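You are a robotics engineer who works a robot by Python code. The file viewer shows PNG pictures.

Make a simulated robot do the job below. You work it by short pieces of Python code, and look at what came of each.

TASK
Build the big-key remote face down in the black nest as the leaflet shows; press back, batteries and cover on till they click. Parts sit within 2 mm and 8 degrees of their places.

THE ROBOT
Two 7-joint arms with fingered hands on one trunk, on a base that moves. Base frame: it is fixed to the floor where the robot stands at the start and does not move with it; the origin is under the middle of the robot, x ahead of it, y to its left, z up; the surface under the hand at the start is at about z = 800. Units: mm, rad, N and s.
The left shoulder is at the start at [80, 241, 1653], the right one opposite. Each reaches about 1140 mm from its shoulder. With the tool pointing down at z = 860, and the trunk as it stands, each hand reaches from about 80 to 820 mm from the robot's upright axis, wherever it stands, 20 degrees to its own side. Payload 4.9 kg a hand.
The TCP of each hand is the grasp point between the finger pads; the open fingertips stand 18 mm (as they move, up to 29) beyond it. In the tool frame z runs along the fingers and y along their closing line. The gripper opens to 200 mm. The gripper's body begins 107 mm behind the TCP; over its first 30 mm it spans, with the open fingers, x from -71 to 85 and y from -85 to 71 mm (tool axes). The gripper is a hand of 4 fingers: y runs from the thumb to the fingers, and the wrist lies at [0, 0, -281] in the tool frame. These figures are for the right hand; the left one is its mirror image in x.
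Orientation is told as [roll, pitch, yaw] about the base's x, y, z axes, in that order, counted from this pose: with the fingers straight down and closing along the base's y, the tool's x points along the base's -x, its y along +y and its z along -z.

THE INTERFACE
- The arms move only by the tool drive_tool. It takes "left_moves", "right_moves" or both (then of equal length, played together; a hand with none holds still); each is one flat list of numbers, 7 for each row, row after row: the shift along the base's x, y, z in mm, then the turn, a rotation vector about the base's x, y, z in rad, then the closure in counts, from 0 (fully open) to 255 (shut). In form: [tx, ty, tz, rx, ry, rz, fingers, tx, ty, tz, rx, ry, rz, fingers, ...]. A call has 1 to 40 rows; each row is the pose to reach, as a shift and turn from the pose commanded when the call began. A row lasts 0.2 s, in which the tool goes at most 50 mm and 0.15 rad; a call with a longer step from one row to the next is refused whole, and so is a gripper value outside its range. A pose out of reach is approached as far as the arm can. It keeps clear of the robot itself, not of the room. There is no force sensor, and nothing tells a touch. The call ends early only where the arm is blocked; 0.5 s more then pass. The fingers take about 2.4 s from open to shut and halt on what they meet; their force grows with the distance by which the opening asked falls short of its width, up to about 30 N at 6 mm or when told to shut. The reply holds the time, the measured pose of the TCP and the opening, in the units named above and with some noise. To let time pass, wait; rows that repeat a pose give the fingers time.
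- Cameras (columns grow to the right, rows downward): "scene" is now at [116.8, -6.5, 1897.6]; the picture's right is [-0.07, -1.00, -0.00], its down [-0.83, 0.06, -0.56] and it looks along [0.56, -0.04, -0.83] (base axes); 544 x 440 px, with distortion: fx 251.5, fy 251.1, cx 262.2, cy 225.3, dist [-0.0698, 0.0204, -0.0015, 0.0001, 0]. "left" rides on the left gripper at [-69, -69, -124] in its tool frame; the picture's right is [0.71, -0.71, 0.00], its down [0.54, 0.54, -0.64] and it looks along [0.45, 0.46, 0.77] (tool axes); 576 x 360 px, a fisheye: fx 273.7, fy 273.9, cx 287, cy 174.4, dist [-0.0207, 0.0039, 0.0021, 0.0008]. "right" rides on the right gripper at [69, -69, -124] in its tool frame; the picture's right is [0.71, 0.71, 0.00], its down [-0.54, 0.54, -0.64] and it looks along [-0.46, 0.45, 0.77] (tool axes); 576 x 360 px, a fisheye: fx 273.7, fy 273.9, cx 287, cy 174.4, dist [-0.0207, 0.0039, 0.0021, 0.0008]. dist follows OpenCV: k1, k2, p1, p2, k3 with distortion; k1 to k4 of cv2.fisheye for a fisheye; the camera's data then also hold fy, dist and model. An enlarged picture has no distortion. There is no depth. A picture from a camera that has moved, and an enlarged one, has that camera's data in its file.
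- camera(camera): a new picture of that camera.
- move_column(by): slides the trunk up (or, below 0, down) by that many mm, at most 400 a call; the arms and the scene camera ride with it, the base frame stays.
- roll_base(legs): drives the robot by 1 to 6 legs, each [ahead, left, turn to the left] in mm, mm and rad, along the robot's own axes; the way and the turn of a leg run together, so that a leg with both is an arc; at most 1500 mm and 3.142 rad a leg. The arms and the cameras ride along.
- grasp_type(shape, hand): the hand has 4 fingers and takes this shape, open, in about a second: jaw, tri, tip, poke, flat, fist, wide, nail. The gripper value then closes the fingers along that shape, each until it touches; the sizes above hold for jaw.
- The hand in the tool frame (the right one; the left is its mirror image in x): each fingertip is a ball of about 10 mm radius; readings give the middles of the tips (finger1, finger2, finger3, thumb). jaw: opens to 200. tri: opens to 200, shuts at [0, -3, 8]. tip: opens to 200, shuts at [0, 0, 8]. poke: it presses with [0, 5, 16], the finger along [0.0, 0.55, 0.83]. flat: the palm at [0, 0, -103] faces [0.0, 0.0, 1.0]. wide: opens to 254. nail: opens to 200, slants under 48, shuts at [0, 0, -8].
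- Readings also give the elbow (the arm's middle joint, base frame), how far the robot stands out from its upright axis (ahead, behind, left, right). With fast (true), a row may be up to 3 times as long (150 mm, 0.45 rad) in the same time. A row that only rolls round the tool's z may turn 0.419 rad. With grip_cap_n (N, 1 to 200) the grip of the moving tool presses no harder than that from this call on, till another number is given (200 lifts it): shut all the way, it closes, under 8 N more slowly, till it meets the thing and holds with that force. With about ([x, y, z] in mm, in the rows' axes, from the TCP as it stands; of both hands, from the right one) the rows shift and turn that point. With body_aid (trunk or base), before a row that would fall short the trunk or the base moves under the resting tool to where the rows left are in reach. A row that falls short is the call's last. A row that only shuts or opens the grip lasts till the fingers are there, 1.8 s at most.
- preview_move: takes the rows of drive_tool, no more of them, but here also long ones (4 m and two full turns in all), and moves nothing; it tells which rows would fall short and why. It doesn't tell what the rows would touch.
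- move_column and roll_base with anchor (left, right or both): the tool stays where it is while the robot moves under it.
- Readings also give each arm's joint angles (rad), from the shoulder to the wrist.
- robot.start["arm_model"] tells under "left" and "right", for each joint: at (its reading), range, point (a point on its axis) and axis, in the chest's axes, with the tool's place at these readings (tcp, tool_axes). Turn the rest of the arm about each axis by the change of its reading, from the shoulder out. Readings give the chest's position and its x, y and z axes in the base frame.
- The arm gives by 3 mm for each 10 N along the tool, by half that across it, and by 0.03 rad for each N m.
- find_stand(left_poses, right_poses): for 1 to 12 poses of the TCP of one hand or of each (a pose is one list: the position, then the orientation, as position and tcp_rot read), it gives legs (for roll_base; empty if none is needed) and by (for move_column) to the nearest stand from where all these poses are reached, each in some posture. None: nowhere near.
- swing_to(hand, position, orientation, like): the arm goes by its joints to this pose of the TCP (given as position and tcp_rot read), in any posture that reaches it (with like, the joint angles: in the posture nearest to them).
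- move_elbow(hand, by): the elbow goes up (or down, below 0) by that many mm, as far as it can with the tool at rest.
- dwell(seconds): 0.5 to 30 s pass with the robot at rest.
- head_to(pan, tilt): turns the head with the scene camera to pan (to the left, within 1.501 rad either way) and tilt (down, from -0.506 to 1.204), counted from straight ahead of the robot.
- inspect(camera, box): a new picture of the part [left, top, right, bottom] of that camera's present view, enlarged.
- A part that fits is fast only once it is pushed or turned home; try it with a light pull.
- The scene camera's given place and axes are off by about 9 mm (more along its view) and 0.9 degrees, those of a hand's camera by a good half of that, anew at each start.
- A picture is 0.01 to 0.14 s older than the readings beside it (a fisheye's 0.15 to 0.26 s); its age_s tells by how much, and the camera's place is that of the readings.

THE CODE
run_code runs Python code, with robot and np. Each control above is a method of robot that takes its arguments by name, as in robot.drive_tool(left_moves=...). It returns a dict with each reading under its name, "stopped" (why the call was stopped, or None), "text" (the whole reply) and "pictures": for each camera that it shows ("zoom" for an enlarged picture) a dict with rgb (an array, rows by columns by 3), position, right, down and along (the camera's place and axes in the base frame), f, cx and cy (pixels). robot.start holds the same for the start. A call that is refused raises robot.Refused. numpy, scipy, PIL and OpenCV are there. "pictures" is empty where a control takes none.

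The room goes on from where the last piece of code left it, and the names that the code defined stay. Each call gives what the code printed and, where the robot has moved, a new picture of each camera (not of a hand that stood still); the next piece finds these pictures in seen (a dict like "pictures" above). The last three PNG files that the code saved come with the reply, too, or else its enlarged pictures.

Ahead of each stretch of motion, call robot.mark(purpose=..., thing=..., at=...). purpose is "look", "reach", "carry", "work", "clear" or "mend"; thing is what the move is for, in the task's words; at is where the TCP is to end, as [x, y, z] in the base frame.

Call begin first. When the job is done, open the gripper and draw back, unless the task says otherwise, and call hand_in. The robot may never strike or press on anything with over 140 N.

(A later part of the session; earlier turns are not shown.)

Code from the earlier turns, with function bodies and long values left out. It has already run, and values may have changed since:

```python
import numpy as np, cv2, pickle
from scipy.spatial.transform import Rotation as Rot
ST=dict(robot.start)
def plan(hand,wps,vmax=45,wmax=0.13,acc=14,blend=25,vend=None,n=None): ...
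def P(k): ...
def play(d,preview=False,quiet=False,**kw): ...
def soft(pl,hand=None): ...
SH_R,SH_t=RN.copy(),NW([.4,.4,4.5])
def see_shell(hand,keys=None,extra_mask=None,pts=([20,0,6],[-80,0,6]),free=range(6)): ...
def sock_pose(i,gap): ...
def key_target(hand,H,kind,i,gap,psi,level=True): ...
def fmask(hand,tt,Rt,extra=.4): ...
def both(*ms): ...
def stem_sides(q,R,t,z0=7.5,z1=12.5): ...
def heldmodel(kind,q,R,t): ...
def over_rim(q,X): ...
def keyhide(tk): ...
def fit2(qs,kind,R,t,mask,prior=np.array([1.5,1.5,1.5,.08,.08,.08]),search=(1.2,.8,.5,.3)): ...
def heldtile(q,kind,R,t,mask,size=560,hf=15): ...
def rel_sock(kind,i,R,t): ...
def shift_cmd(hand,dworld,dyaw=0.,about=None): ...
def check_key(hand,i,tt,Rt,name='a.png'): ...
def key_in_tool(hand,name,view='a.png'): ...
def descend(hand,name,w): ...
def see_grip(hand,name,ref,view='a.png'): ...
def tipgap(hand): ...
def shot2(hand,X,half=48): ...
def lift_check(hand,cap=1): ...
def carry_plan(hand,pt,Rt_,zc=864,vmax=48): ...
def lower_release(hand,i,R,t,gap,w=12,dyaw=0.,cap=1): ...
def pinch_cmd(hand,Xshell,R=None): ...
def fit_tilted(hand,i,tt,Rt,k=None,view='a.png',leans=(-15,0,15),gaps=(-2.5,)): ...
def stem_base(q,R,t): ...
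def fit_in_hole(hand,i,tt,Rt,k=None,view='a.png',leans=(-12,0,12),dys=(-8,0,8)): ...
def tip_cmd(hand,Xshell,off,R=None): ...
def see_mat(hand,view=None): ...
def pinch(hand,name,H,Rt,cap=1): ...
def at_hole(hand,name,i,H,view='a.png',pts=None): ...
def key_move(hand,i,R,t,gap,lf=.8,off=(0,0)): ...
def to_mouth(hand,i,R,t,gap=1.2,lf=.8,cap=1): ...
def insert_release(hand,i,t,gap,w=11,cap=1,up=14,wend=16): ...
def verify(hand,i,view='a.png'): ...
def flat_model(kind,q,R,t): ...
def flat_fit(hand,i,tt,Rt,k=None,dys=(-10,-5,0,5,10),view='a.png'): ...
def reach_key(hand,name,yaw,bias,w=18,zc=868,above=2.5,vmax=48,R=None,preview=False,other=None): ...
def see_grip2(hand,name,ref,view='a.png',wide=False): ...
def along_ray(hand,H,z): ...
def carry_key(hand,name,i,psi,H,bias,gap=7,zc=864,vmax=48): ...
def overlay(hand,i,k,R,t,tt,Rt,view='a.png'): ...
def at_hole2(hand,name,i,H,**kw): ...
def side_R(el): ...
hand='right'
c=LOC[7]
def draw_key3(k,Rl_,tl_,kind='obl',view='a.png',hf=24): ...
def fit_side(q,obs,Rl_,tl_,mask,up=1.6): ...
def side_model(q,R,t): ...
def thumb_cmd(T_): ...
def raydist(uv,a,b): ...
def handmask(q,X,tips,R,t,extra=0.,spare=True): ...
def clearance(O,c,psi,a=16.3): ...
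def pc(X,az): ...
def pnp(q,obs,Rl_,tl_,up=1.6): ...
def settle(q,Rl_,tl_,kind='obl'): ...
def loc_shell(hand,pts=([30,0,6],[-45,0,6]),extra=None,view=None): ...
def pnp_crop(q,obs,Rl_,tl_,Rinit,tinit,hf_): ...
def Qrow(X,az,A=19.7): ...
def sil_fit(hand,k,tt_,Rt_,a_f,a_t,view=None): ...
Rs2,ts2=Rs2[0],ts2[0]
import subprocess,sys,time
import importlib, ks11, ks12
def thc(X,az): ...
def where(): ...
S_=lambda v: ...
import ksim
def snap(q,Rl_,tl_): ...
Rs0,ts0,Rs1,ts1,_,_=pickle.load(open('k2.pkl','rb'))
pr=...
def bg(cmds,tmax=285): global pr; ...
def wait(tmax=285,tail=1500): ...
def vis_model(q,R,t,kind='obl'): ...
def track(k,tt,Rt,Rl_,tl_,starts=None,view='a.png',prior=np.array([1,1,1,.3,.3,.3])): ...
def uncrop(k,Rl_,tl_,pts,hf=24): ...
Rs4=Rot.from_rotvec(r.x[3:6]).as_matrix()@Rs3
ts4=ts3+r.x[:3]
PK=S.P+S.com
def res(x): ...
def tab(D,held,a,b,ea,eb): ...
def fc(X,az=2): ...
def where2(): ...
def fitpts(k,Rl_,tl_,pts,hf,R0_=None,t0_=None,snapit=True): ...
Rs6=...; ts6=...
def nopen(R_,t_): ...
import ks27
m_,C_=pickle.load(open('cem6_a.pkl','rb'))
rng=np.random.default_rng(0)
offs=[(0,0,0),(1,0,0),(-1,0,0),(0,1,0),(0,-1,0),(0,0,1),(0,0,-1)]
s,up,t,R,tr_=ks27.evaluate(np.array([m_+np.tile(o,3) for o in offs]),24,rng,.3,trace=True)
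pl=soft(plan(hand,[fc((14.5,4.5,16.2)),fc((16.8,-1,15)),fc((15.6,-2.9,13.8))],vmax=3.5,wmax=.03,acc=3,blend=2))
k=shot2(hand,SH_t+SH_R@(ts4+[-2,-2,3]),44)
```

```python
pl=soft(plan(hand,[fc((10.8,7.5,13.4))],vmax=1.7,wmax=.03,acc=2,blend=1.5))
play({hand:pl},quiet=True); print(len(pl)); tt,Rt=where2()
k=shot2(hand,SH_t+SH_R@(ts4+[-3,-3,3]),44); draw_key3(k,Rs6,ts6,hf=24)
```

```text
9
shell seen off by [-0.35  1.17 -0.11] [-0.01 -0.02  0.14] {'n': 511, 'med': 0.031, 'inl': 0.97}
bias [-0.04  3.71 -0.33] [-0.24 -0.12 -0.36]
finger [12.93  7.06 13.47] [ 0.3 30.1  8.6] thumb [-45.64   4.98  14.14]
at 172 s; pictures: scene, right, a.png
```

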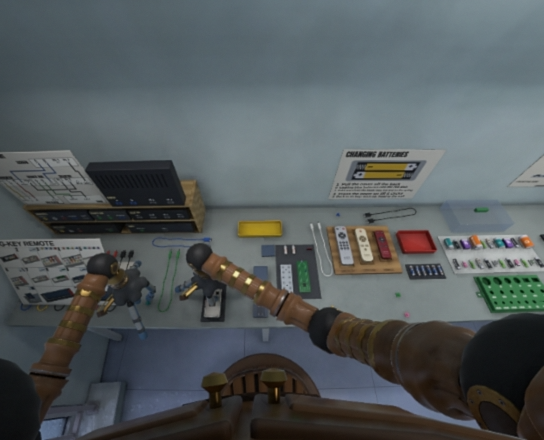

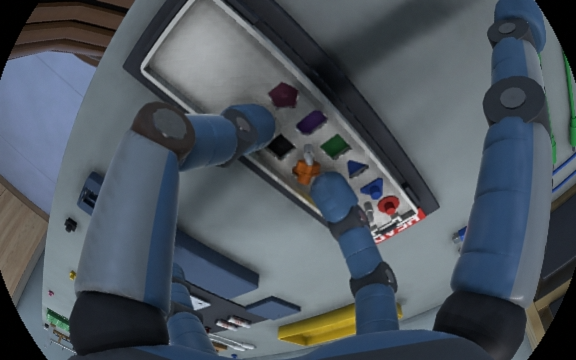

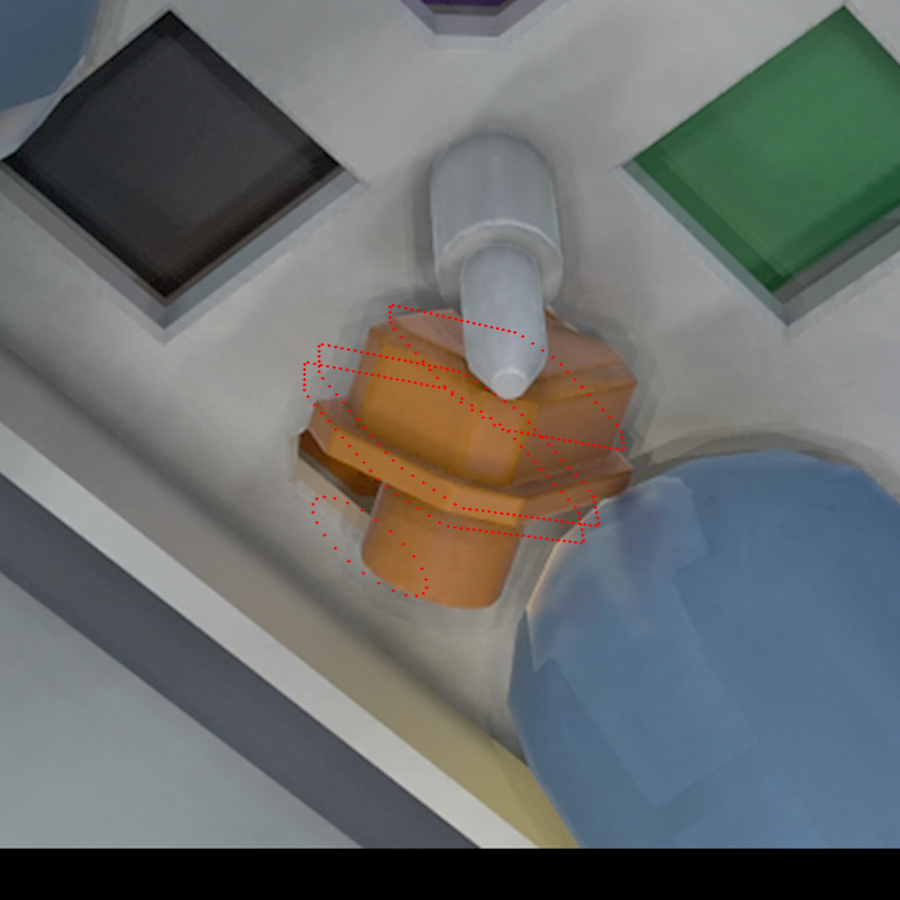

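```python
Rs7,ts7=fitpts(k,Rs6,ts6,[((4.85,-6.5,.8),(636,380)),((4.85,6.5,.8),(537,402)),((2.84,8.5,.8),(478,390)),((-2.84,8.5,.8),(383,345)),((6.35,7.11,5),(522,497)),((3.46,10,5),(462,486)),((-3.46,10,5),(335,430)),((-6.35,7.11,5),(315,402)),((6.35,7.11,6.3),(518,526)),((3.46,10,6.3),(457,512)),((-3.46,10,6.3),(327,457)),((6.35,-7.11,5),(632,468))],24)
draw_key3(k,Rs7,ts7,hf=20)
X=ts7+PK@Rs7.T; d_,n_=ksim.Sim('obl',[Rs7],[ts7],.3).env(X); print(np.c_[X-c,PK,d_,n_][d_<.35].round(1))
```

```text
[-2.  1. -0.  2.  3.  3.  0.  4.  6.  1. -3. -2. -0. -0. -2.  0.  3. -2. -5. -2. -0. -2.  2. -1.]
by size [-8.4 10.4 11.4]
[-0.1 -0.4 -0.3  0.1  0.5  1.   1.4  1.   0.4  0.2  0.  -0.2 -0.5 -1. ]
t [-12.1  13.1  17.3] stem [ 0.45 -0.81  0.38] long [-0.66 -0.01  0.75]
tip 1 13.8 [  3.5 -10.    6.3]
tip 3 27.7 [-4.8  6.5  0.8]
[[-10.4  10.8  10.5  -4.1  -6.2   0.   -0.1   0.    0.    1. ]
 [ -9.5  11.2  10.4  -3.3  -6.9   0.   -0.2   0.    0.    1. ]
 [ -8.5  11.7  10.2  -2.5  -7.7   0.    0.    1.   -0.3   0. ]
 [-10.3   9.6  10.1  -4.9  -6.5   0.8  -0.    0.4  -0.9   0. ]
 [ -9.5  10.   10.   -4.2  -7.2   0.8   0.1   0.6  -0.8   0. ]]
at 172 s; pictures: a.png
```

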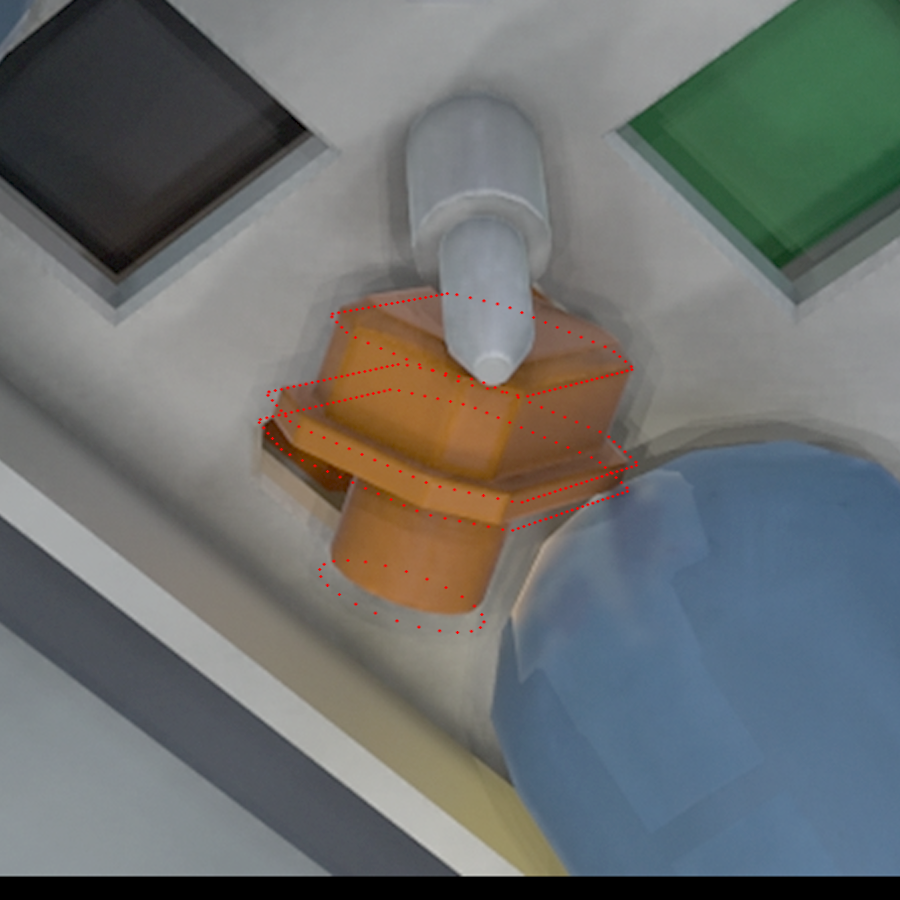

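```python
q=P(k); ray_=SH_R.T@(SH_t+SH_R@ts7-q['position']); ray_/=-ray_[2]; T_=np.array(ST[hand+'_fingertips']); b=SH_R.T@(tt+Rt@T_[1]-SH_t); S=ksim.Sim('obl',[Rs7],[ts7],.3)
for z in (7.5,7,6.5,6,5.5,5,4.5):
    t=ts7+ray_*(ts7[2]-z); X=t+PK@Rs7.T; d=np.linalg.norm(X-b,axis=1); e=S.env(X)[0]; print(np.round(t-c,1),'env',round(e.min(),2),np.round(X[e.argmin()]-c,1),'tip',round(d.min(),1),np.round(PK[d.argmin()],1))
ts7=ts7+ray_*(ts7[2]-5.8); draw_key3(k,Rs7,ts7,hf=20)
X=ts7+PK@Rs7.T; d_,n_=S.env(X); print(np.c_[X-c,PK,d_,n_][d_<.4].round(1))
```

```text
[-5.9  8.6  7.5] env 0.04 [-5.6  5.2  1.9] tip 9.3 [ 6.4 -7.1  6.3]
[-5.6  8.4  7. ] env 0.05 [0.4 9.4 2. ] tip 9.4 [ 6.4 -7.1  6.3]
[-5.3  8.2  6.5] env -0.16 [-5.7  4.7  1.8] tip 9.5 [ 6.4 -7.1  6.3]
[-5.   7.9  6. ] env -0.37 [1.6 9.5 1.6] tip 9.6 [ 6.4 -6.1  6.3]
[-4.7  7.7  5.5] env -0.48 [6.2 4.2 1.7] tip 9.7 [ 6.4 -6.1  6.3]
[-4.4  7.5  5. ] env -0.98 [6.5 4.  1.2] tip 9.8 [ 6.4 -5.1  6.3]
[-4.1  7.3  4.5] env -0.94 [7.5 4.3 1.3] tip 9.9 [ 6.4 -4.1  6.3]
[[ -6.2   5.5   2.4  -4.   -1.7   0.    0.2   0.   -0.    1. ]
 [ -5.5   5.5   1.5  -4.   -2.8   0.   -0.    1.   -0.    0. ]
 [  1.1   8.8   0.8   1.5  -7.7   0.    0.3  -0.   -1.    0. ]
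 [  1.7   9.4   1.4   2.5  -7.7   0.   -0.3  -0.   -1.    0. ]
 [  1.7   9.9   2.4   3.3  -6.9   0.    0.2  -0.   -0.    1. ]
 [ -6.    4.4   1.9  -4.8  -2.2   0.8  -0.3   0.7  -0.    0.7]
 [ -5.3   4.4   1.1  -4.8  -3.2   0.8   0.2   1.   -0.    0. ]
 [  2.8   9.    1.3   2.8  -8.5   0.8   0.1  -0.   -1.    0. ]
 [  2.8   9.3   2.1   3.5  -7.8   0.8   0.1  -0.   -0.7   0.7]
 [  5.5   5.4   1.5   2.5 -10.    5.   -0.   -1.   -0.    0. ]
 [  6.1   5.9   2.1   3.5 -10.    5.   -0.1  -0.   -0.    1. ]
 [  5.5   3.7   1.5   1.5 -10.    6.3  -0.   -1.   -0.    0. ]
 [  6.    4.3   2.    2.5 -10.    6.3  -0.2  -0.   -0.    1. ]
 [  6.6   4.9   2.6   3.5 -10.    6.3   0.4  -0.   -0.    1. ]]
at 172 s; pictures: a.png
```

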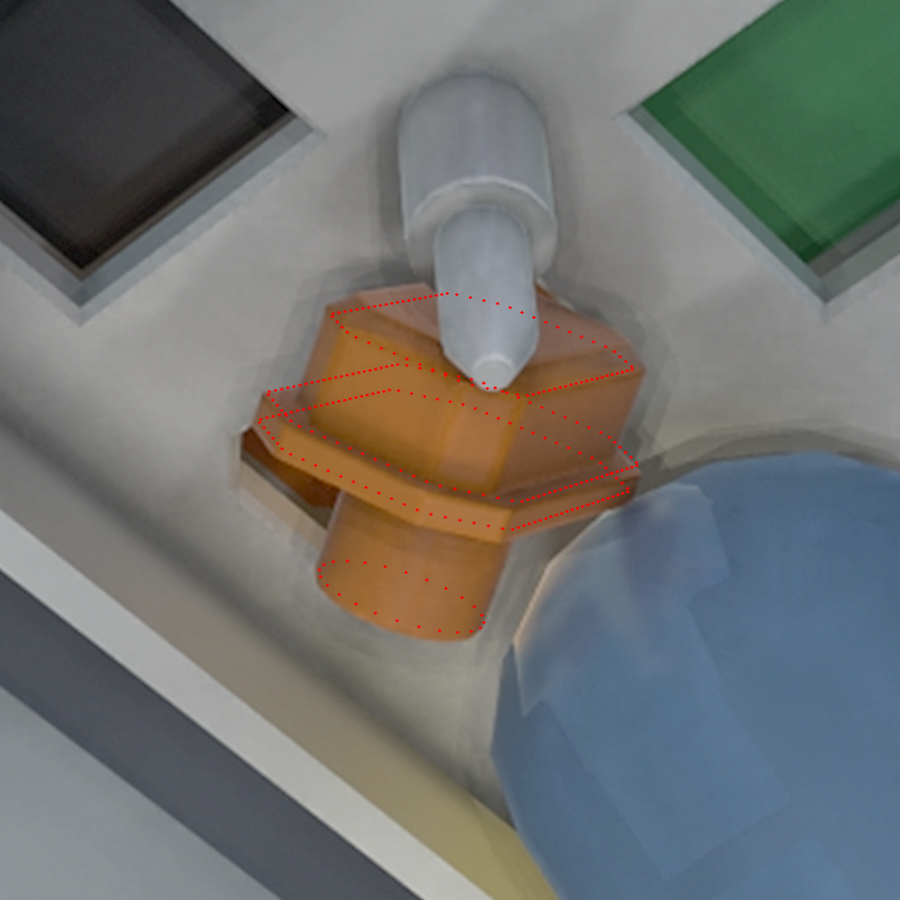

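```python
ts7=ts7+ray_*(ts7[2]-6.5); pickle.dump(nopen(Rs7,ts7),open('k8.pkl','wb'))
src='''
from ks20 import *
R0,t0=pickle.load(open('k7.pkl','rb')); R1,t1=pickle.load(open('k8.pkl','rb')); rng=np.random.default_rng(int(sys.argv[1]))
Q=np.array([Qt([14.9,-3.1,14.15],182,30),Qt([14.9,-3,14.15],182,30),Qt([11.5,6.8,13.8],182,30)])
B=900; mf=np.exp(rng.uniform(np.log(.05),np.log(1.2),B)); mp=np.exp(rng.uniform(np.log(.05),np.log(1.3),B)); rp=rng.uniform(9.5,11,B)
W=np.repeat(Q[None],B,0)+rng.normal(size=(B,1,6))*[.3,.3,.3,0,0,0]
R,t,f,_,b=run(W,R0,t0,mf,mp,rp,keep=True,speed=.12)
pickle.dump(np.c_[mf,mp,rp,[np.degrees(Rot.from_matrix(r@R1.T).magnitude()) for r in R],np.linalg.norm(t-t1,axis=1),R[:,2,2],R[:,2,1],f,b[:,1]-balls(W[:,-1])[:,1]],open('fit%s.pkl'%sys.argv[1],'wb'))
'''
open('ks28.py','w').write(src); bg([['ks28.py',0],['ks28.py',1]],290)
D=np.vstack([pickle.load(open('fit%d.pkl'%j,'rb')) for j in range(2)]); e=D[:,3]+4*D[:,4]; print(np.round(D[np.argsort(e)[:10]],2))
tab(D,e,0,1,[.05,.1,.2,.35,.6,1.2],[.05,.1,.2,.35,.6,1.3])
```

```text
0 0 
1 0 
[[ 1.18  0.1  10.75  9.22  1.71  0.45  0.64  2.49  1.09  0.02  0.06]
 [ 1.15  0.09 10.93  9.43  1.95  0.45  0.68  3.    1.36  0.11  0.01]
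 [ 0.95  0.08 10.61 11.36  1.96  0.45  0.61  2.35  1.03 -0.11  0.24]
 [ 0.87  0.08 10.17 11.76  1.89  0.43  0.61  1.9   0.94  0.07  0.13]
 [ 0.86  0.05 10.41 11.76  1.9   0.44  0.6   1.94  1.14  0.01  0.02]
 [ 0.68  0.08  9.61 12.06  1.85  0.42  0.61  1.32  0.74 -0.03  0.02]
 [ 0.83  0.05  9.88 12.04  1.87  0.42  0.61  1.61  0.93  0.05  0.03]
 [ 0.99  0.06 10.63 11.71  1.98  0.44  0.61  2.55  1.16 -0.04  0.25]
 [ 0.81  0.09  9.55 12.1   1.89  0.43  0.6   1.52  0.88 -0.02  0.02]
 [ 0.78  0.05 10.21 11.99  1.92  0.43  0.61  1.57  0.69 -0.02  0.17]]
rows 0 [0.05, 0.1, 0.2, 0.35, 0.6, 1.2] cols 1 [0.05, 0.1, 0.2, 0.35, 0.6, 1.3]
0.05 [68.1, 66.81, 60.48, 46.65, 42.22]
0.1 [70.63, 59.58, 46.76, 41.87, 36.88]
0.2 [49.46, 47.07, 40.25, 37.54, 31.41]
0.35 [31.16, 31.2, 32.16, 30.79, 28.3]
0.6 [24.63, 26.8, 28.4, 28.34, 27.98]
at 172 s; pictures: none, as the robot has not moved
```

```python
src='''
from ks20 import *
from ks21 import clear
import os
R0,t0=pickle.load(open('k8.pkl','rb')); S=Sim('obl',[R0],[t0],.25); X=t0+(S.P+S.com)@R0.T
def Qf(F,az,A): return Qr(np.array(F)-A*np.array([np.cos(np.radians(az)),np.sin(np.radians(az)),0]),az,A)
def path(p):
    A=p[12]; Q=[Qf([13.3,7.1,13.7],p[3],A+5),Qf([13.3,7.1,13.7],p[3],A+4.9)]+[Qf(v[:3],v[3],A) for v in p[:12].reshape(3,4)]
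    return np.array(Q+[Q[-1]+[0,0,1.,0,3,0]])
def ok(W):
    s=np.linspace(0,1,6)[:,None]; b=balls(W)
    return all(clear(balls(a+(e-a)*s)).min()>.4 for a,e in zip(W[2:-1],W[3:-1])) and clear(b[:3]).min()>.2 and np.linalg.norm(X-b[0,1],axis=1).min()>10.5
def evaluate(PP,n,rng,noise=1.,trace=False):
    W=np.repeat(np.array([path(p) for p in PP]),n,0); B=len(W); W[:,2:]+=noise*rng.normal(size=(B,1,6))*[.6,.6,.5,0,.4,0]
    R,t,f,tr,b=run(W,R0,t0,np.exp(rng.uniform(np.log(.15),np.log(1.),B)),np.where(rng.random(B)<.7,rng.uniform(.07,.25,B),rng.uniform(.3,1,B)),rp=rng.uniform(9.7,10.4,B),speed=.14,settle=500,trace=trace,two=True)
    up=R[:,2,2]; s=np.where(up>.9,.85+1.5*(up-.9),np.where(up>.6,.2+1.0*(up-.6),np.where(up<-.5,-1,.2*up)))-.15*np.maximum(0,f-2)-.03*np.maximum(0,np.linalg.norm(t-c-[0,8,2],axis=1)-12)
    return s.reshape(-1,n).mean(1),up.reshape(-1,n),t.reshape(-1,n,3)-c,R.reshape(-1,n,3,3),tr,f
if __name__=='__main__':
    mode=sys.argv[1]; rng=np.random.default_rng(len(mode))
    M0={'a':[14,7,13.7,16, 17,7,14,14, 20,8,14.5,14, 17.7],'bb':[15,7,15.5,12, 24,7,15.5,12, 32,8,16,12, 22]}
    if os.path.exists('cem7_%s.pkl'%mode): m,C=pickle.load(open('cem7_%s.pkl'%mode,'rb'))
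    else: m=np.array(M0[mode],float); C=np.diag(np.array([1.,1.5,1,4]+[2.,2,1.3,5]*2+[1.])**2.)
    for it in range(int(sys.argv[2])):
        PP=[]
        while len(PP)<100:
            p=rng.multivariate_normal(m,C)
            if ok(path(p)): PP.append(p)
        PP=np.array(PP); s,up,t,R,_,f=evaluate(PP,3,rng); j=np.argsort(-s)[:20]; E=PP[j]; C=.6*C+.36*((E-m).T@(E-m))/len(E); m=E.mean(0); g=up>.9
        print(it,round(s.mean(),2),round(s[j].mean(),2),'up',round(g.mean(),2),round((up>.98).mean(),2),'down',round((up<-.5).mean(),2),'f',round(np.median(f),1),np.round(m,1).tolist(),np.round(np.median(t[g],0),1) if g.any() else '',flush=True); pickle.dump((m,C),open('cem7_%s.pkl'%mode,'wb'))
'''
open('ks29.py','w').write(src); bg([['ks29.py','a',6],['ks29.py','bb',6]],290)
```

```text
0 None 0 -0.46 -0.02 up 0.0 0.0 down 0.39 f 0.9 [13.6, 6.6, 13.7, 13.0, 15.9, 7.1, 14.1, 14.9, 18.9, 7.2, 14.9, 14.8, 17.7] 
1 -0.42 -0.0 up 0.0 0.0 down 0.38 f 0.8 [13.1, 6.9, 13.4, 11.6, 14.9, 7.5, 14.1, 15.5, 18.7, 6.6, 14.8, 14.4, 17.6] 

1 None 0 -0.74 -0.29 up 0.02 0.0 down 0.58 f 1.9 [14.8, 7.6, 15.6, 9.0, 24.7, 7.1, 15.9, 12.3, 30.7, 7.7, 16.1, 14.1, 22.2] [ 30.3 -20.7   9.2]
at 172 s; pictures: none, as the robot has not moved
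```

```python
wait(295,1000)
```

```text
0 None 0 -0.46 -0.02 up 0.0 0.0 down 0.39 f 0.9 [13.6, 6.6, 13.7, 13.0, 15.9, 7.1, 14.1, 14.9, 18.9, 7.2, 14.9, 14.8, 17.7] 
1 -0.42 -0.0 up 0.0 0.0 down 0.38 f 0.8 [13.1, 6.9, 13.4, 11.6, 14.9, 7.5, 14.1, 15.5, 18.7, 6.6, 14.8, 14.4, 17.6] 
2 -0.34 0.02 up 0.0 0.0 down 0.31 f 0.9 [12.7, 6.4, 13.5, 11.6, 15.0, 7.4, 14.1, 15.0, 18.9, 6.8, 14.6, 14.6, 17.4] 
3 -0.26 0.02 up 0.0 0.0 down 0.22 f 0.9 [12.1, 6.4, 13.8, 11.1, 14.7, 7.5, 13.8, 15.1, 19.4, 6.6, 14.7, 14.7, 17.3] 

1 None 0 -0.74 -0.29 up 0.02 0.0 down 0.58 f 1.9 [14.8, 7.6, 15.6, 9.0, 24.7, 7.1, 15.9, 12.3, 30.7, 7.7, 16.1, 14.1, 22.2] [ 30.3 -20.7   9.2]
1 -0.75 -0.29 up 0.01 0.01 down 0.62 f 1.6 [14.5, 7.8, 15.5, 8.8, 25.0, 7.4, 16.7, 12.0, 30.2, 7.5, 16.4, 14.1, 23.0] [ 30.6 -16.8   8.5]
2 -0.69 -0.24 up 0.01 0.0 down 0.61 f 1.0 [14.3, 7.3, 15.7, 8.3, 24.9, 7.0, 17.1, 12.3, 29.9, 8.0, 16.6, 14.0, 23.2] [20.7  3.6  2.2]

at 172 s; pictures: none, as the robot has not moved
```

```python
for p_ in pr: p_.kill()
pl=soft(plan(hand,[fc((15,8,18))],vmax=2,wmax=.03,acc=2,blend=1.5))
play({hand:pl},quiet=True); print(len(pl)); tt,Rt=where2()
k=shot2(hand,SH_t+SH_R@(ts4+[-3,-3,3]),44); draw_key3(k,Rs7,ts7,hf=22)
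```

```text
6
shell seen off by [1.07 0.28 0.35] [-0.01 -0.05  0.06] {'n': 508, 'med': 0.033, 'inl': 0.96}
bias [-1.18  3.7  -1.7 ] [-0.22  0.07 -0.24]
finger [14.1   9.59 16.99] [ 1.7 29.   7.9] thumb [-44.31   5.79  15.77]
at 174 s; pictures: scene, a.png
```

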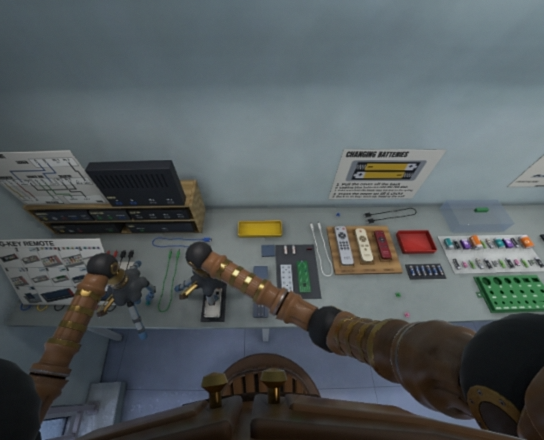

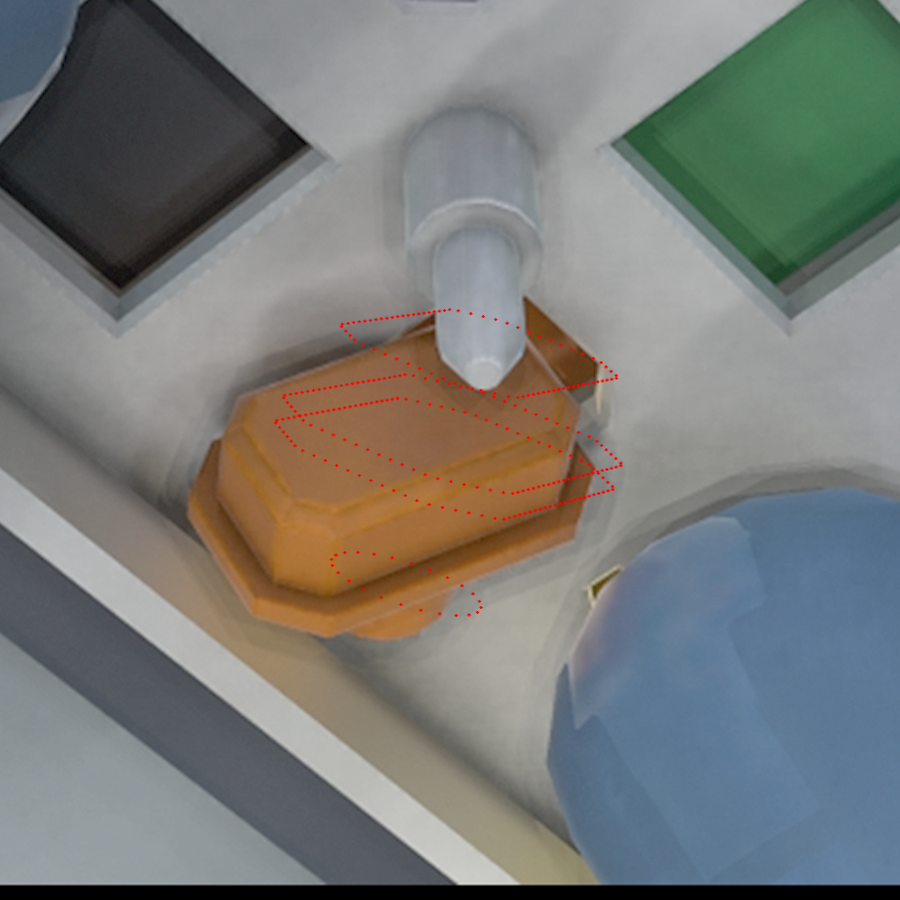

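```python
R0_=Rot.from_rotvec(np.radians([0,0,35])).as_matrix()@np.array([[0,-.4,.92],[-1,0,0],[0,-.92,-.4]]).T
R0_=Rot.from_matrix(R0_).as_matrix(); print(np.linalg.det(R0_))
Rs8,ts8=fitpts(k,Rs7,ts7,[((4.85,6.5,.8),(333,530)),((4.85,-6.5,.8),(570,445)),((2.84,8.5,.8),(277,520)),((-2.84,8.5,.8),(222,448)),((2.84,-8.5,.8),(578,412)),((4.85,6.5,5),(328,595)),((2.84,8.5,5),(272,583)),((4.85,-6.5,5),(560,505)),((6.35,7.11,5),(330,618)),((3.46,10,5),(255,598)),((-3.46,10,5),(189,505)),((6.35,-7.11,5),(577,520)),((6.35,7.11,6.3),(328,637)),((3.46,10,6.3),(253,615)),((6.35,-7.11,6.3),(574,540))],22,R0_,c+[-5,0,10],snapit=False)
q=P(k); ray_=SH_R.T@(SH_t+SH_R@ts8-q['position']); ray_/=-ray_[2]; S=ksim.Sim('obl',[Rs8],[ts8],.3)
for z in np.arange(12,7,-.5):
    t=ts8+ray_*(ts8[2]-z); X=t+PK@Rs8.T; e=S.env(X)[0]; print(np.round(t-c,1),'env',round(e.min(),2),np.round(X[e.argmin()]-c,1),np.round(PK[e.argmin()],1))
draw_key3(k,Rs8,ts8,hf=22)
```

```text
1.0000000000000007
[-0.  2. -3.  2. -0.  0. -0. -1. -1. -1.  0. -1.  1. -2. -2.  1.  1. -0. -1. -0. -1.  0.  2.  1.  2. -1. -1.  0.  3. -0.]
by size [-5.2  2.5  7.8]
[ 2.9  2.5  2.1  1.7  1.3  0.9  0.5 -0.2 -0.8 -1.1 -1.4 -2.4 -3.4 -4.4]
t [-5.2  2.5  7.8] stem [ 0.71 -0.7  -0.13] long [-0.57 -0.67  0.47]
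tip 1 12.4 [ 6.4 -7.1  6.3]
tip 3 35.4 [-2.5  7.7  0. ]
[-7.7  4.5 12. ] env 2.18 [-5.1  1.4  4.4] [-6.4 -3.   5. ]
[-7.4  4.3 11.5] env 1.89 [-5.2  6.8  4.1] [-4.9 -6.5  0.8]
[-7.1  4.  11. ] env 1.73 [-4.9  6.6  3.6] [-4.9 -6.5  0.8]
[-6.8  3.8 10.5] env 1.54 [-5.2  5.6  3.6] [-4.9 -5.4  0.8]
[-6.5  3.5 10. ] env 1.4 [-4.9  5.3  3.1] [-4.9 -5.4  0.8]
[-6.2  3.3  9.5] env 1.18 [-5.2  4.4  3.1] [-4.9 -4.3  0.8]
[-5.9  3.1  9. ] env 0.96 [-5.5  3.4  3.1] [-4.8 -3.2  0.8]
[-5.6  2.8  8.5] env 0.82 [-5.2  3.1  2.6] [-4.8 -3.2  0.8]
[-5.3  2.6  8. ] env 0.6 [-5.5  2.2  2.6] [-4.8 -2.2  0.8]
[-5.   2.3  7.5] env 0.46 [-5.2  1.9  2.1] [-4.8 -2.2  0.8]
at 174 s; pictures: a.png
```

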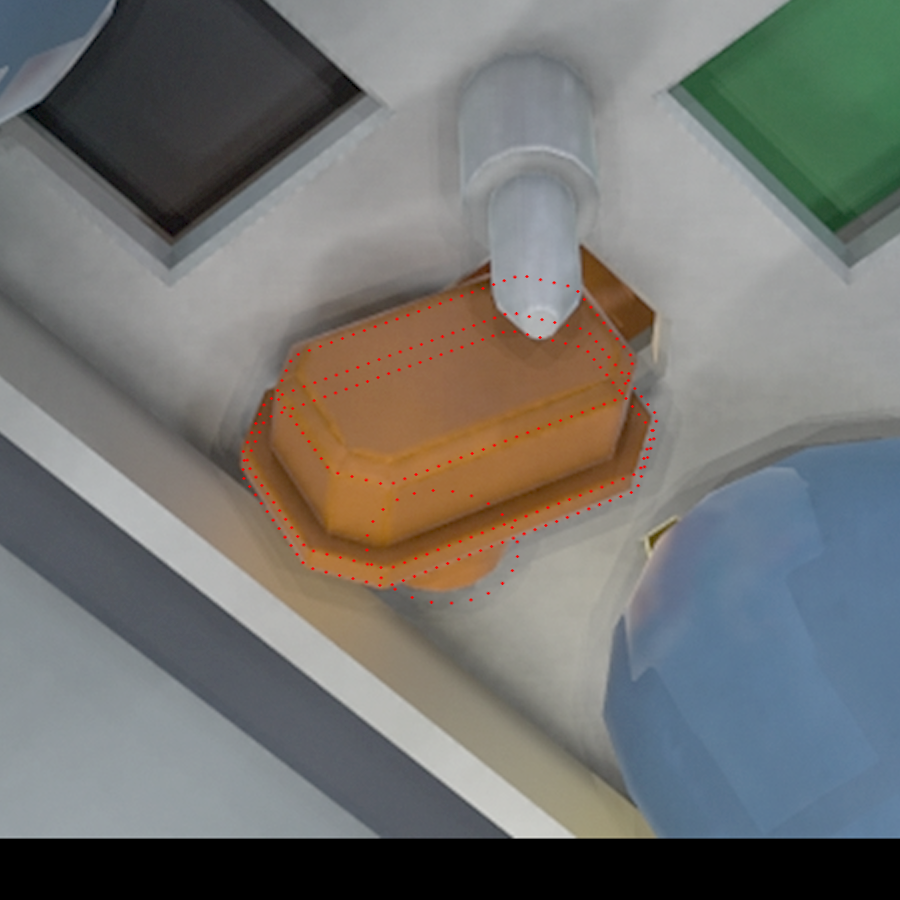

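```python
ts8=ts8+ray_*(ts8[2]-6.7); print(ts8-c)
src='''
import os; os.environ['OPENBLAS_NUM_THREADS']='1'
import numpy as np,pickle,sys
from scipy.spatial.transform import Rotation as Rot
from ksim import poly,SUP,LOC
from ks14 import Kb,balls,Qr,Qt,c
from ks21 import clear
def cr(a,b): return np.stack([a[:,1]*b[:,2]-a[:,2]*b[:,1],a[:,2]*b[:,0]-a[:,0]*b[:,2],a[:,0]*b[:,1]-a[:,1]*b[:,0]],1)
an=np.linspace(0,2*np.pi,8,endpoint=False); C8=4.1*np.c_[np.cos(an),np.sin(an)]; zz=lambda V,z:np.c_[V,np.full(8,z)]
A=np.radians([a for a,d in SUP['obl']]+[270]); WN=np.c_[np.cos(A),np.sin(A),0*A]; WD=np.r_[np.array([d-1.1 for a,d in SUP['obl']])+WN[:8]@c,26.5]; WZ=np.r_[[2.2]*8,8.5]
class Sim:
    def __init__(s,R,t,mu,rho=0.,ho=0.,bev=True):
        s.B=B=len(R); s.com=np.array([0,0,4.9]); s.R=np.array(R); s.x=np.array(t)+s.R@s.com; s.v=np.zeros((B,3)); s.w=np.zeros((B,3)); bb=lambda v:np.broadcast_to(v,(B,)).astype(float); s.mu=bb(mu); s.rho=bb(rho)[:,None,None,None]; s.ho=bb(ho)[:,None,None,None]
        parts=[np.r_[zz(poly('obl',-1.7),.8 if bev else 0),zz(poly('obl',-1.7),5)],np.r_[zz(poly('obl',-.2),5),zz(poly('obl',-.2),6.3)],np.r_[zz(C8,6.3),zz(C8,13.2)]]
        if bev: parts.append(np.r_[zz(poly('obl',-2.5),0),zz(poly('obl',-1.7),.8)])
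        s.np_=len(parts); s.P=np.vstack(parts)-s.com; s.T=np.zeros((B,9,s.np_,16,3),np.float32); s.last=None; s.balls=None; s.fmax=np.zeros(B)
        a=np.linspace(0,2*np.pi,12,endpoint=False); s.pr=[(poly('obl',-1.7),.3*bev,5),(poly('obl',-.2),5,6.3),(3.95*np.c_[np.cos(a),np.sin(a)],6.3,13.2)]
        r,u,v=s.uv(); g=np.linspace(0,np.pi/2,46); s.th=g[np.array([(u*np.sin(a)+v*np.cos(a)).max(3) for a in g]).argmin(0)]; s.pen0=((u*np.sin(s.th)[...,None]+v*np.cos(s.th)[...,None])+s.rho).reshape(B,-1).max(1)
    def uv(s):
        r=s.P@s.R.transpose(0,2,1); X=r+s.x[:,None]; sh=(s.B,9,s.np_,16)
        return r,(WN@X.transpose(0,2,1)-WD[:,None]).reshape(sh)-s.rho-s.ho,(WZ[:,None]-X[:,None,:,2]).reshape(sh)-s.rho
    def step(s,cmd=None,dt=.05,fmaxc=9.):
        B=s.B; r,u,v=s.uv(); F=np.zeros((B,3)); F[:,2]=-.05; M=np.zeros((B,3))
        p=u*np.sin(s.th)[...,None]+v*np.cos(s.th)[...,None]+s.rho; b,k,h=np.nonzero(p.max(3)>0); U,V,th,rho=u[b,k,h],v[b,k,h],s.th[b,k,h],s.rho[b,0,0]
        for it in range(3):
            sn,cs=np.sin(th)[:,None],np.cos(th)[:,None]; p=U*sn+V*cs+rho
            if it==2: break
            q=(U*cs-V*sn)*(p>-.02); th=np.clip(th-np.clip(((p+.02)*q).sum(1)/((q*q).sum(1)+.05),-.15,.15),0,np.pi/2)
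        s.th[b,k,h]=th; j,i=np.nonzero(p>0); d=np.minimum(p[j,i],fmaxc); b,k,h=b[j],k[j],h[j]; n=-WN[k]*sn[j]; n[:,2]=cs[j,0]; rr=r[b,h*16+i]
        kk=(14./np.maximum(np.bincount(b,minlength=B),4))[b]; vv=s.v[b]+cr(s.w[b],rr); vn=(vv*n).sum(1); fn=np.maximum(0,kk*(d-.25*vn)); vt=vv-vn[:,None]*n
        T=s.T[b,k,h,i]+vt*dt; T-=(T*n).sum(1)[:,None]*n; ft=-kk[:,None]*(T+.25*vt); a=np.sqrt((ft*ft).sum(1)); sc=np.minimum(1,s.mu[b]*fn/(a+1e-12)); ft*=sc[:,None]; T=np.where(sc[:,None]<1,-ft/kk[:,None],T)
        if s.last is not None: s.T[s.last]=0
        s.last=(b,k,h,i); s.T[s.last]=T; f=fn[:,None]*n+ft; mm=cr(rr,f)
        for c_ in range(3): F[:,c_]+=np.bincount(b,f[:,c_],B); M[:,c_]+=np.bincount(b,mm[:,c_],B)
        if s.balls is not None:
            Fb=np.einsum('bnij,bnj->bni',s.K,cmd-s.balls)-1.5*s.bv
            for g,(ib,off,rad,mu,kk) in enumerate(s.geoms):
                cc=s.balls[:,ib]+off; l0=np.einsum('bji,bj->bi',s.R,cc-s.x)+s.com
                for h,(V,z0,z1) in enumerate(s.pr):
                    ex=np.abs(V).max(0); m=np.nonzero(np.linalg.norm(l0-np.clip(l0,np.r_[-ex,z0],np.r_[ex,z1]),axis=1)<rad)[0]
                    if not len(m): continue
                    l=l0[m]; E=np.roll(V,-1,0)-V; uu=l[:,None,:2]-V; tt=np.clip((uu*E).sum(2)/(E*E).sum(1),0,1); dv=uu-tt[...,None]*E; j=(dv*dv).sum(2).argmin(1); dv=dv[np.arange(len(m)),j]
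                    dv[((E[:,0]*uu[...,1]-E[:,1]*uu[...,0])>0).all(1)]=0
                    dl=np.c_[dv,l[:,2]-np.clip(l[:,2],z0,z1)]; D=np.sqrt((dl*dl).sum(1))+1e-9; pen=rad[m]-D
                    n=-np.einsum('bij,bj->bi',s.R[m],dl/D[:,None]); rr=cc[m]+n*D[:,None]-s.x[m]
                    vv=s.v[m]+cr(s.w[m],rr)-s.bv[m,ib]; vn=(vv*n).sum(1); fn=np.where(pen>0,np.maximum(0,kk*(pen-.3*vn)),0); vt=vv-vn[:,None]*n
                    T=s.Tb[m,g,h]+vt*dt; T-=(T*n).sum(1)[:,None]*n; ft=-3*(T+.3*vt); a=np.sqrt((ft*ft).sum(1)); sc=np.minimum(1,mu[m]*fn/(a+1e-12)); ft*=sc[:,None]; s.Tb[m,g,h]=np.where(sc[:,None]<1,-ft/3,T)
                    f=fn[:,None]*n+ft; F[m]+=f; M[m]+=cr(rr,f); Fb[m,ib]-=f
                    if ib<2: s.fmax[m]=np.maximum(s.fmax[m],fn)
            s.bv+=Fb*dt; s.balls+=s.bv*dt
        s.v+=(F-.03*s.v)*dt; s.w+=(M/28.-.05*s.w)*dt; s.x+=s.v*dt
        a=s.w*dt; S=np.zeros((B,3,3)); S[:,0,1]=-a[:,2]; S[:,0,2]=a[:,1]; S[:,1,2]=-a[:,0]; S-=S.transpose(0,2,1); s.R=(np.eye(3)+S+.5*S@S)@s.R
    def pose(s): return s.R.copy(),s.x-s.R@s.com
def run(Q,R0,t0,mf,mp,rp=10.,rho=0.,ho=0.,bev=True,speed=.15,settle=450,keep=False,trace=False,kk=1.5,two=False,marks=()):
    B=len(Q); S=Sim(np.broadcast_to(R0,(B,3,3)).copy(),np.broadcast_to(t0,(B,3)).copy(),mf,rho,ho,bev); K1,o1=Kb(Q[:,1,3],1); K2,o2=Kb(Q[:,1,3],-1); z3=np.zeros((B,3)); bb=lambda v:np.broadcast_to(v,(B,)).astype(float)
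    pin=np.tile([-23,0,0.],(B,1,1)); bl=lambda q:np.concatenate([balls(q),pin],1)
    G=[(2,z3+[0,0,z],bb(r),bb(mf),6.) for z,r in ((8.6,3.1),(5,3.1),(13.5,2.))]+[(1,z3,bb(rp),bb(mp),kk)]+([(0,z3,bb(rp),bb(mp),kk)] if two else [])
    for i in range(150): S.step(fmaxc=.01); S.v*=.8; S.w*=.8
    S.balls=bl(Q[:,0]); S.bv=0*S.balls; S.K=np.stack([K1,K2,K1*0+np.eye(3)*20],1); S.geoms=G; S.Tb=np.zeros((B,5,3,3)); tr=[]
    for j in range(Q.shape[1]-1):
        n=int(np.linalg.norm(balls(Q[:,j+1])-balls(Q[:,j]),axis=2).max()/speed/.05)+1
        for i in range(n):
            q=Q[:,j]+(Q[:,j+1]-Q[:,j])*(i+1)/n; S.step(bl(q))
            if trace and i%150==0: tr.append((j,S.balls.copy())+S.pose())
        if j in marks: tr.append((j,S.balls.copy())+S.pose())
    if not keep: S.geoms=G[:3]
    for i in range(settle): S.step(bl(q))
    return S.pose()+(S.fmax,tr,S.balls)
'''
open('kw.py','w').write(src); import kw; importlib.reload(kw)
PS=[(Rs0,ts0),(Rs1,ts1),(Rs2,ts2),(Rs4,ts4),(Rs6,ts6),(Rs7,ts7),(Rs8,ts8)]
for bev in (True,False):
    for rho in (0,.85): print(bev,rho,np.round(kw.Sim([p_[0] for p_ in PS],[p_[1] for p_ in PS],.3,rho,0,bev).pen0,2))
t0_=time.time()
for mu_ in (.1,.3,.8):
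    S=kw.Sim([p_[0] for p_ in PS],[p_[1] for p_ in PS],mu_,.85,0,True)
    for i in range(150): S.step(fmaxc=.01); S.v*=.8; S.w*=.8
    for i in range(1500): S.step()
    R,t=S.pose(); print(mu_,np.round([np.degrees(Rot.from_matrix(r@p_[0].T).magnitude()) for r,p_ in zip(R,PS)]),np.round([np.linalg.norm(a-p_[1]) for a,p_ in zip(t,PS)],1),np.round(R[:,2,2],2))
print(time.time()-t0_)
```

```text
[-4.56  1.91  6.7 ]
True 0 [0.4  0.4  0.55 1.02 0.65 0.55 0.64]
True 0.85 [0.26 0.06 0.22 0.69 0.32 0.19 0.36]
False 0 [0.72 0.5  0.89 1.49 0.65 1.02 0.64]
False 0.85 [0.39 0.32 0.55 1.14 0.32 0.66 0.36]
0.1 [54. 29.  4. 54.  7. 22.  3.] [ 6.9  2.   0.6 10.1  0.4  1.9  0.4] [ 0.48 -0.11  0.44  0.01  0.31  0.28 -0.11]
0.3 [ 4.  0.  1. 48.  7. 21.  2.] [ 0.4  0.1  0.1 10.8  0.5  1.9  0.4] [-0.01  0.23  0.41 -0.09  0.28  0.26 -0.15]
0.8 [ 2.  0.  1. 37. 10. 20.  1.] [0.  0.1 0.2 7.2 1.6 2.3 0.4] [-0.03  0.23  0.41  0.19  0.28  0.23 -0.15]
5.496779680252075
at 174 s; pictures: none, as the robot has not moved
```

```python
def nopen2(R_,t_,rho=.85):
    def res(x): R=Rot.from_rotvec(x[3:]/10).as_matrix()@R_; return np.r_[x,10*max(0,kw.Sim([R],[t_+x[:3]],.3,rho).pen0[0])]
    from scipy.optimize import minimize
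    r=minimize(lambda x:(res(x)**2).sum(),np.array([0,0,.4,0,0,0.]),method='Nelder-Mead',options=dict(maxfev=900,initial_simplex=np.r_[[[0,0,.4,0,0,0]],np.eye(6)*.4+[0,0,.4,0,0,0]])); print(np.round(r.x,2)); return Rot.from_rotvec(r.x[3:]/10).as_matrix()@R_,t_+r.x[:3]
PS2=[nopen2(*p_) for p_ in PS]; pickle.dump(PS2,open('k9.pkl','wb'))
src='''
from kw import *
K=pickle.load(open('k9.pkl','rb')); rng=np.random.default_rng(int(sys.argv[1]))
E=[(np.array([Qr([15.2,-4.7,26],20,16.6),Qr([15.2,-4.7,24.7],20,16.6),Qr([15.3,-3.1,22.7],20,16.6),Qr([11.5,-2.6,21.7],19,16.6),Qr([11.5,-4,25],19,16.6)]),False),
   (np.array([Qr([2.2,-5.2,24],17,13.9),Qr([2.2,-5.2,22.2],17,13.9),Qr([-2.2,2.7,19.5],22,13.9),Qr([-2.2,2,24],22,13.9)]),False),
   (np.array([Qt([-.5,-13.4,21.4],23,8.2),Qt([-.5,-13.2,21.4],23,8.2),Qt([3.1,-4.5,22.4],14,8),Qt([5.4,1.1,22.5],12.5,7.7)]),True),
   (np.array([Qt([15.6,-.4,16],182,30),Qt([15.5,-.4,15.8],182,30),Qt([12.3,6.2,15.8],182,30)]),True),
   (np.array([Qt([14.9,-3.1,14.15],182,30),Qt([14.9,-3,14.15],182,30),Qt([11.5,6.8,13.8],182,30)]),True),
   (np.array([Qt([13.4,7.2,14],182,30),Qt([13.3,7.2,14],182,30),Qt([11.5,6.8,13.8],182,30),Qt([14.1,9,17],182,30)]),True)]
B=int(sys.argv[2]); mf=np.exp(rng.uniform(np.log(.12),np.log(1.2),B)); mp=np.exp(rng.uniform(np.log(.05),np.log(1.3),B)); rp=rng.uniform(9.5,11.3,B); rho=rng.uniform(.3,1.2,B); ho=rng.uniform(0,.3,B); out=[]
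for j,(Q,keep) in enumerate(E):
    W=np.repeat(Q[None],B,0)+rng.normal(size=(B,1,6))*[.3,.3,.3,0,0,0]; R1,t1=K[j+1]
    R,t,f,_,b=run(W,*K[j],mf,mp,rp,rho,ho,keep=keep,two=j<2,speed=.15,settle=900 if j==5 else 450)
    out+=[np.array([np.degrees(Rot.from_matrix(r@R1.T).magnitude()) for r in R]),np.linalg.norm(t-t1,axis=1)]; print(j,flush=True)
pickle.dump(np.c_[mf,mp,rp,rho,ho,np.array(out).T],open('fit%s.pkl'%sys.argv[1],'wb'))
'''
open('kw1.py','w').write(src); bg([['kw1.py',0,400],['kw1.py',1,400]],250)
```

```text
[-0.   -0.    0.1  -0.07 -0.11 -0.  ]
[-0.02 -0.    0.03 -0.01 -0.03 -0.01]
[ 0.06  0.    0.17 -0.03  0.09 -0.02]
[-0.17 -0.02  0.67 -0.23 -0.1  -0.26]
[-0.12  0.    0.26 -0.18  0.14 -0.08]
[ 0.07 -0.05  0.11 -0.04 -0.09 -0.01]
[-0.28 -0.    0.14  0.01  0.09  0.03]
0 None 0
1
2
3

1 None 0
1
2
3
at 174 s; pictures: none, as the robot has not moved
```

```python
wait(200,30)
D=np.vstack([pickle.load(open('fit%d.pkl'%j,'rb')) for j in range(2)]); e=D[:,5::2]+4*D[:,6::2]
print('mf mp rp rho ho | a b c d e f')
print(np.round(np.c_[D[:,:5],e][np.argsort(e.sum(1))[:8]],2))
for j in range(6): print('abcdef'[j]); print(np.round(np.c_[D[:,:5],e][np.argsort(e[:,j])[:3]],2))
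for lo,hi in ((.05,.1),(.1,.2),(.2,.35),(.35,.6),(.6,1.3)):
    g=(D[:,1]>lo)&(D[:,1]<=hi); print('mp',lo,hi,np.round(np.percentile(e[g],10,axis=0)),np.round(np.median(e[g],0)))
for lo,hi in ((.1,.2),(.2,.35),(.35,.6),(.6,1.3)):
    g=(D[:,0]>lo)&(D[:,0]<=hi); print('mf',lo,hi,np.round(np.percentile(e[g],10,axis=0)),np.round(np.median(e[g],0)))
```

```text
0 0 0
1
2
3
4
5

1 0 0
1
2
3
4
5

mf mp rp rho ho | a b c d e f
[[ 1.07  0.12 11.1   0.99  0.25 31.68 55.89 16.91 15.25 28.15 13.94]
 [ 1.12  0.08 10.42  1.11  0.25 35.44 67.48 16.69 10.06 19.44 21.3 ]
 [ 1.06  0.16 11.29  0.78  0.27 34.28 55.36 18.81 16.52 27.92 23.26]
 [ 0.24  0.08  9.87  0.41  0.18 25.55 28.85 15.68  9.1  54.88 42.79]
 [ 1.15  0.05 10.43  1.12  0.08 33.41 63.17 16.46 10.43 28.95 25.  ]
 [ 1.1   0.14 10.75  0.61  0.28 37.57 63.99 17.5  12.16 29.07 17.85]
 [ 1.05  0.07 10.77  0.89  0.1  32.82 68.99 19.62 11.08 28.63 19.73]
 [ 1.14  0.08 10.52  0.43  0.19 39.92 57.41 23.36 11.93 29.98 19.76]]
a
[[  0.2    0.17  11.23   0.57   0.    18.4   15.62  65.6   63.76  82.26 102.03]
 [  0.2    0.05  10.69   0.32   0.1   20.15  11.84  39.1   53.85  68.41 117.35]
 [  0.13   0.16  10.85   0.37   0.14  20.46  11.3   33.28  44.84  81.62 130.53]]
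b
[[  0.13   0.08  11.18   0.85   0.2   37.01   3.21  66.92  51.56  72.63 142.03]
 [  0.14   0.29  10.94   0.8    0.09  80.9    3.85  71.04  43.96  77.86 105.8 ]
 [  0.21   0.07  10.91   0.39   0.2   34.58   4.37  29.43  50.85  67.54  74.74]]
c
[[  0.17   0.07  11.04   0.95   0.03  36.02  11.72   9.84  67.53  77.39 111.39]
 [  0.23   0.08  10.68   0.65   0.1   24.76  22.76  12.2   50.76  68.81  32.9 ]
 [  0.15   0.05  11.2    0.56   0.24  88.69  19.12  12.26  58.28  89.89 146.64]]
d
[[ 1.15  0.6   9.73  1.05  0.04 38.13 72.43 16.62  8.38 29.45 83.76]
 [ 0.98  1.26  9.64  0.89  0.14 38.34 68.66 16.9   8.62 27.54 77.17]
 [ 0.78  0.06  9.69  0.41  0.09 35.11 64.5  15.37  8.63 33.42 57.47]]
e
[[  0.78   0.07   9.85   1.16   0.1   37.66  67.75  17.49  15.2   18.    57.97]
 [  1.12   0.08  10.42   1.11   0.25  35.44  67.48  16.69  10.06  19.44  21.3 ]
 [  0.17   0.59  10.85   1.15   0.24  88.31  24.79  75.66  41.82  22.66 101.84]]
f
[[ 1.07  0.12 11.1   0.99  0.25 31.68 55.89 16.91 15.25 28.15 13.94]
 [ 1.1   0.14 10.75  0.61  0.28 37.57 63.99 17.5  12.16 29.07 17.85]
 [ 1.05  0.07 10.77  0.89  0.1  32.82 68.99 19.62 11.08 28.63 19.73]]
mp 0.05 0.1 [30. 14. 16.  9. 30. 40.] [37. 45. 20. 12. 54. 57.]
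mp 0.1 0.2 [32. 13. 17. 10. 30. 42.] [38. 44. 21. 15. 53. 63.]
mp 0.2 0.35 [35. 11. 17. 11. 29. 57.] [40. 45. 19. 36. 41. 69.]
mp 0.35 0.6 [37. 15. 17. 14. 28. 65.] [40. 51. 55. 38. 33. 78.]
mp 0.6 1.3 [38. 31. 17. 18. 27. 67.] [40. 56. 56. 37. 29. 78.]
mf 0.1 0.2 [36. 10. 17. 11. 28. 78.] [ 60.  18.  26.  40.  46. 103.]
mf 0.2 0.35 [32. 16. 17. 11. 28. 49.] [41. 40. 27. 43. 49. 66.]
mf 0.35 0.6 [33. 44. 17. 10. 30. 54.] [39. 50. 26. 36. 37. 68.]
mf 0.6 1.3 [34. 57. 16. 10. 28. 37.] [38. 68. 18. 17. 30. 67.]
at 174 s; pictures: none, as the robot has not moved
```

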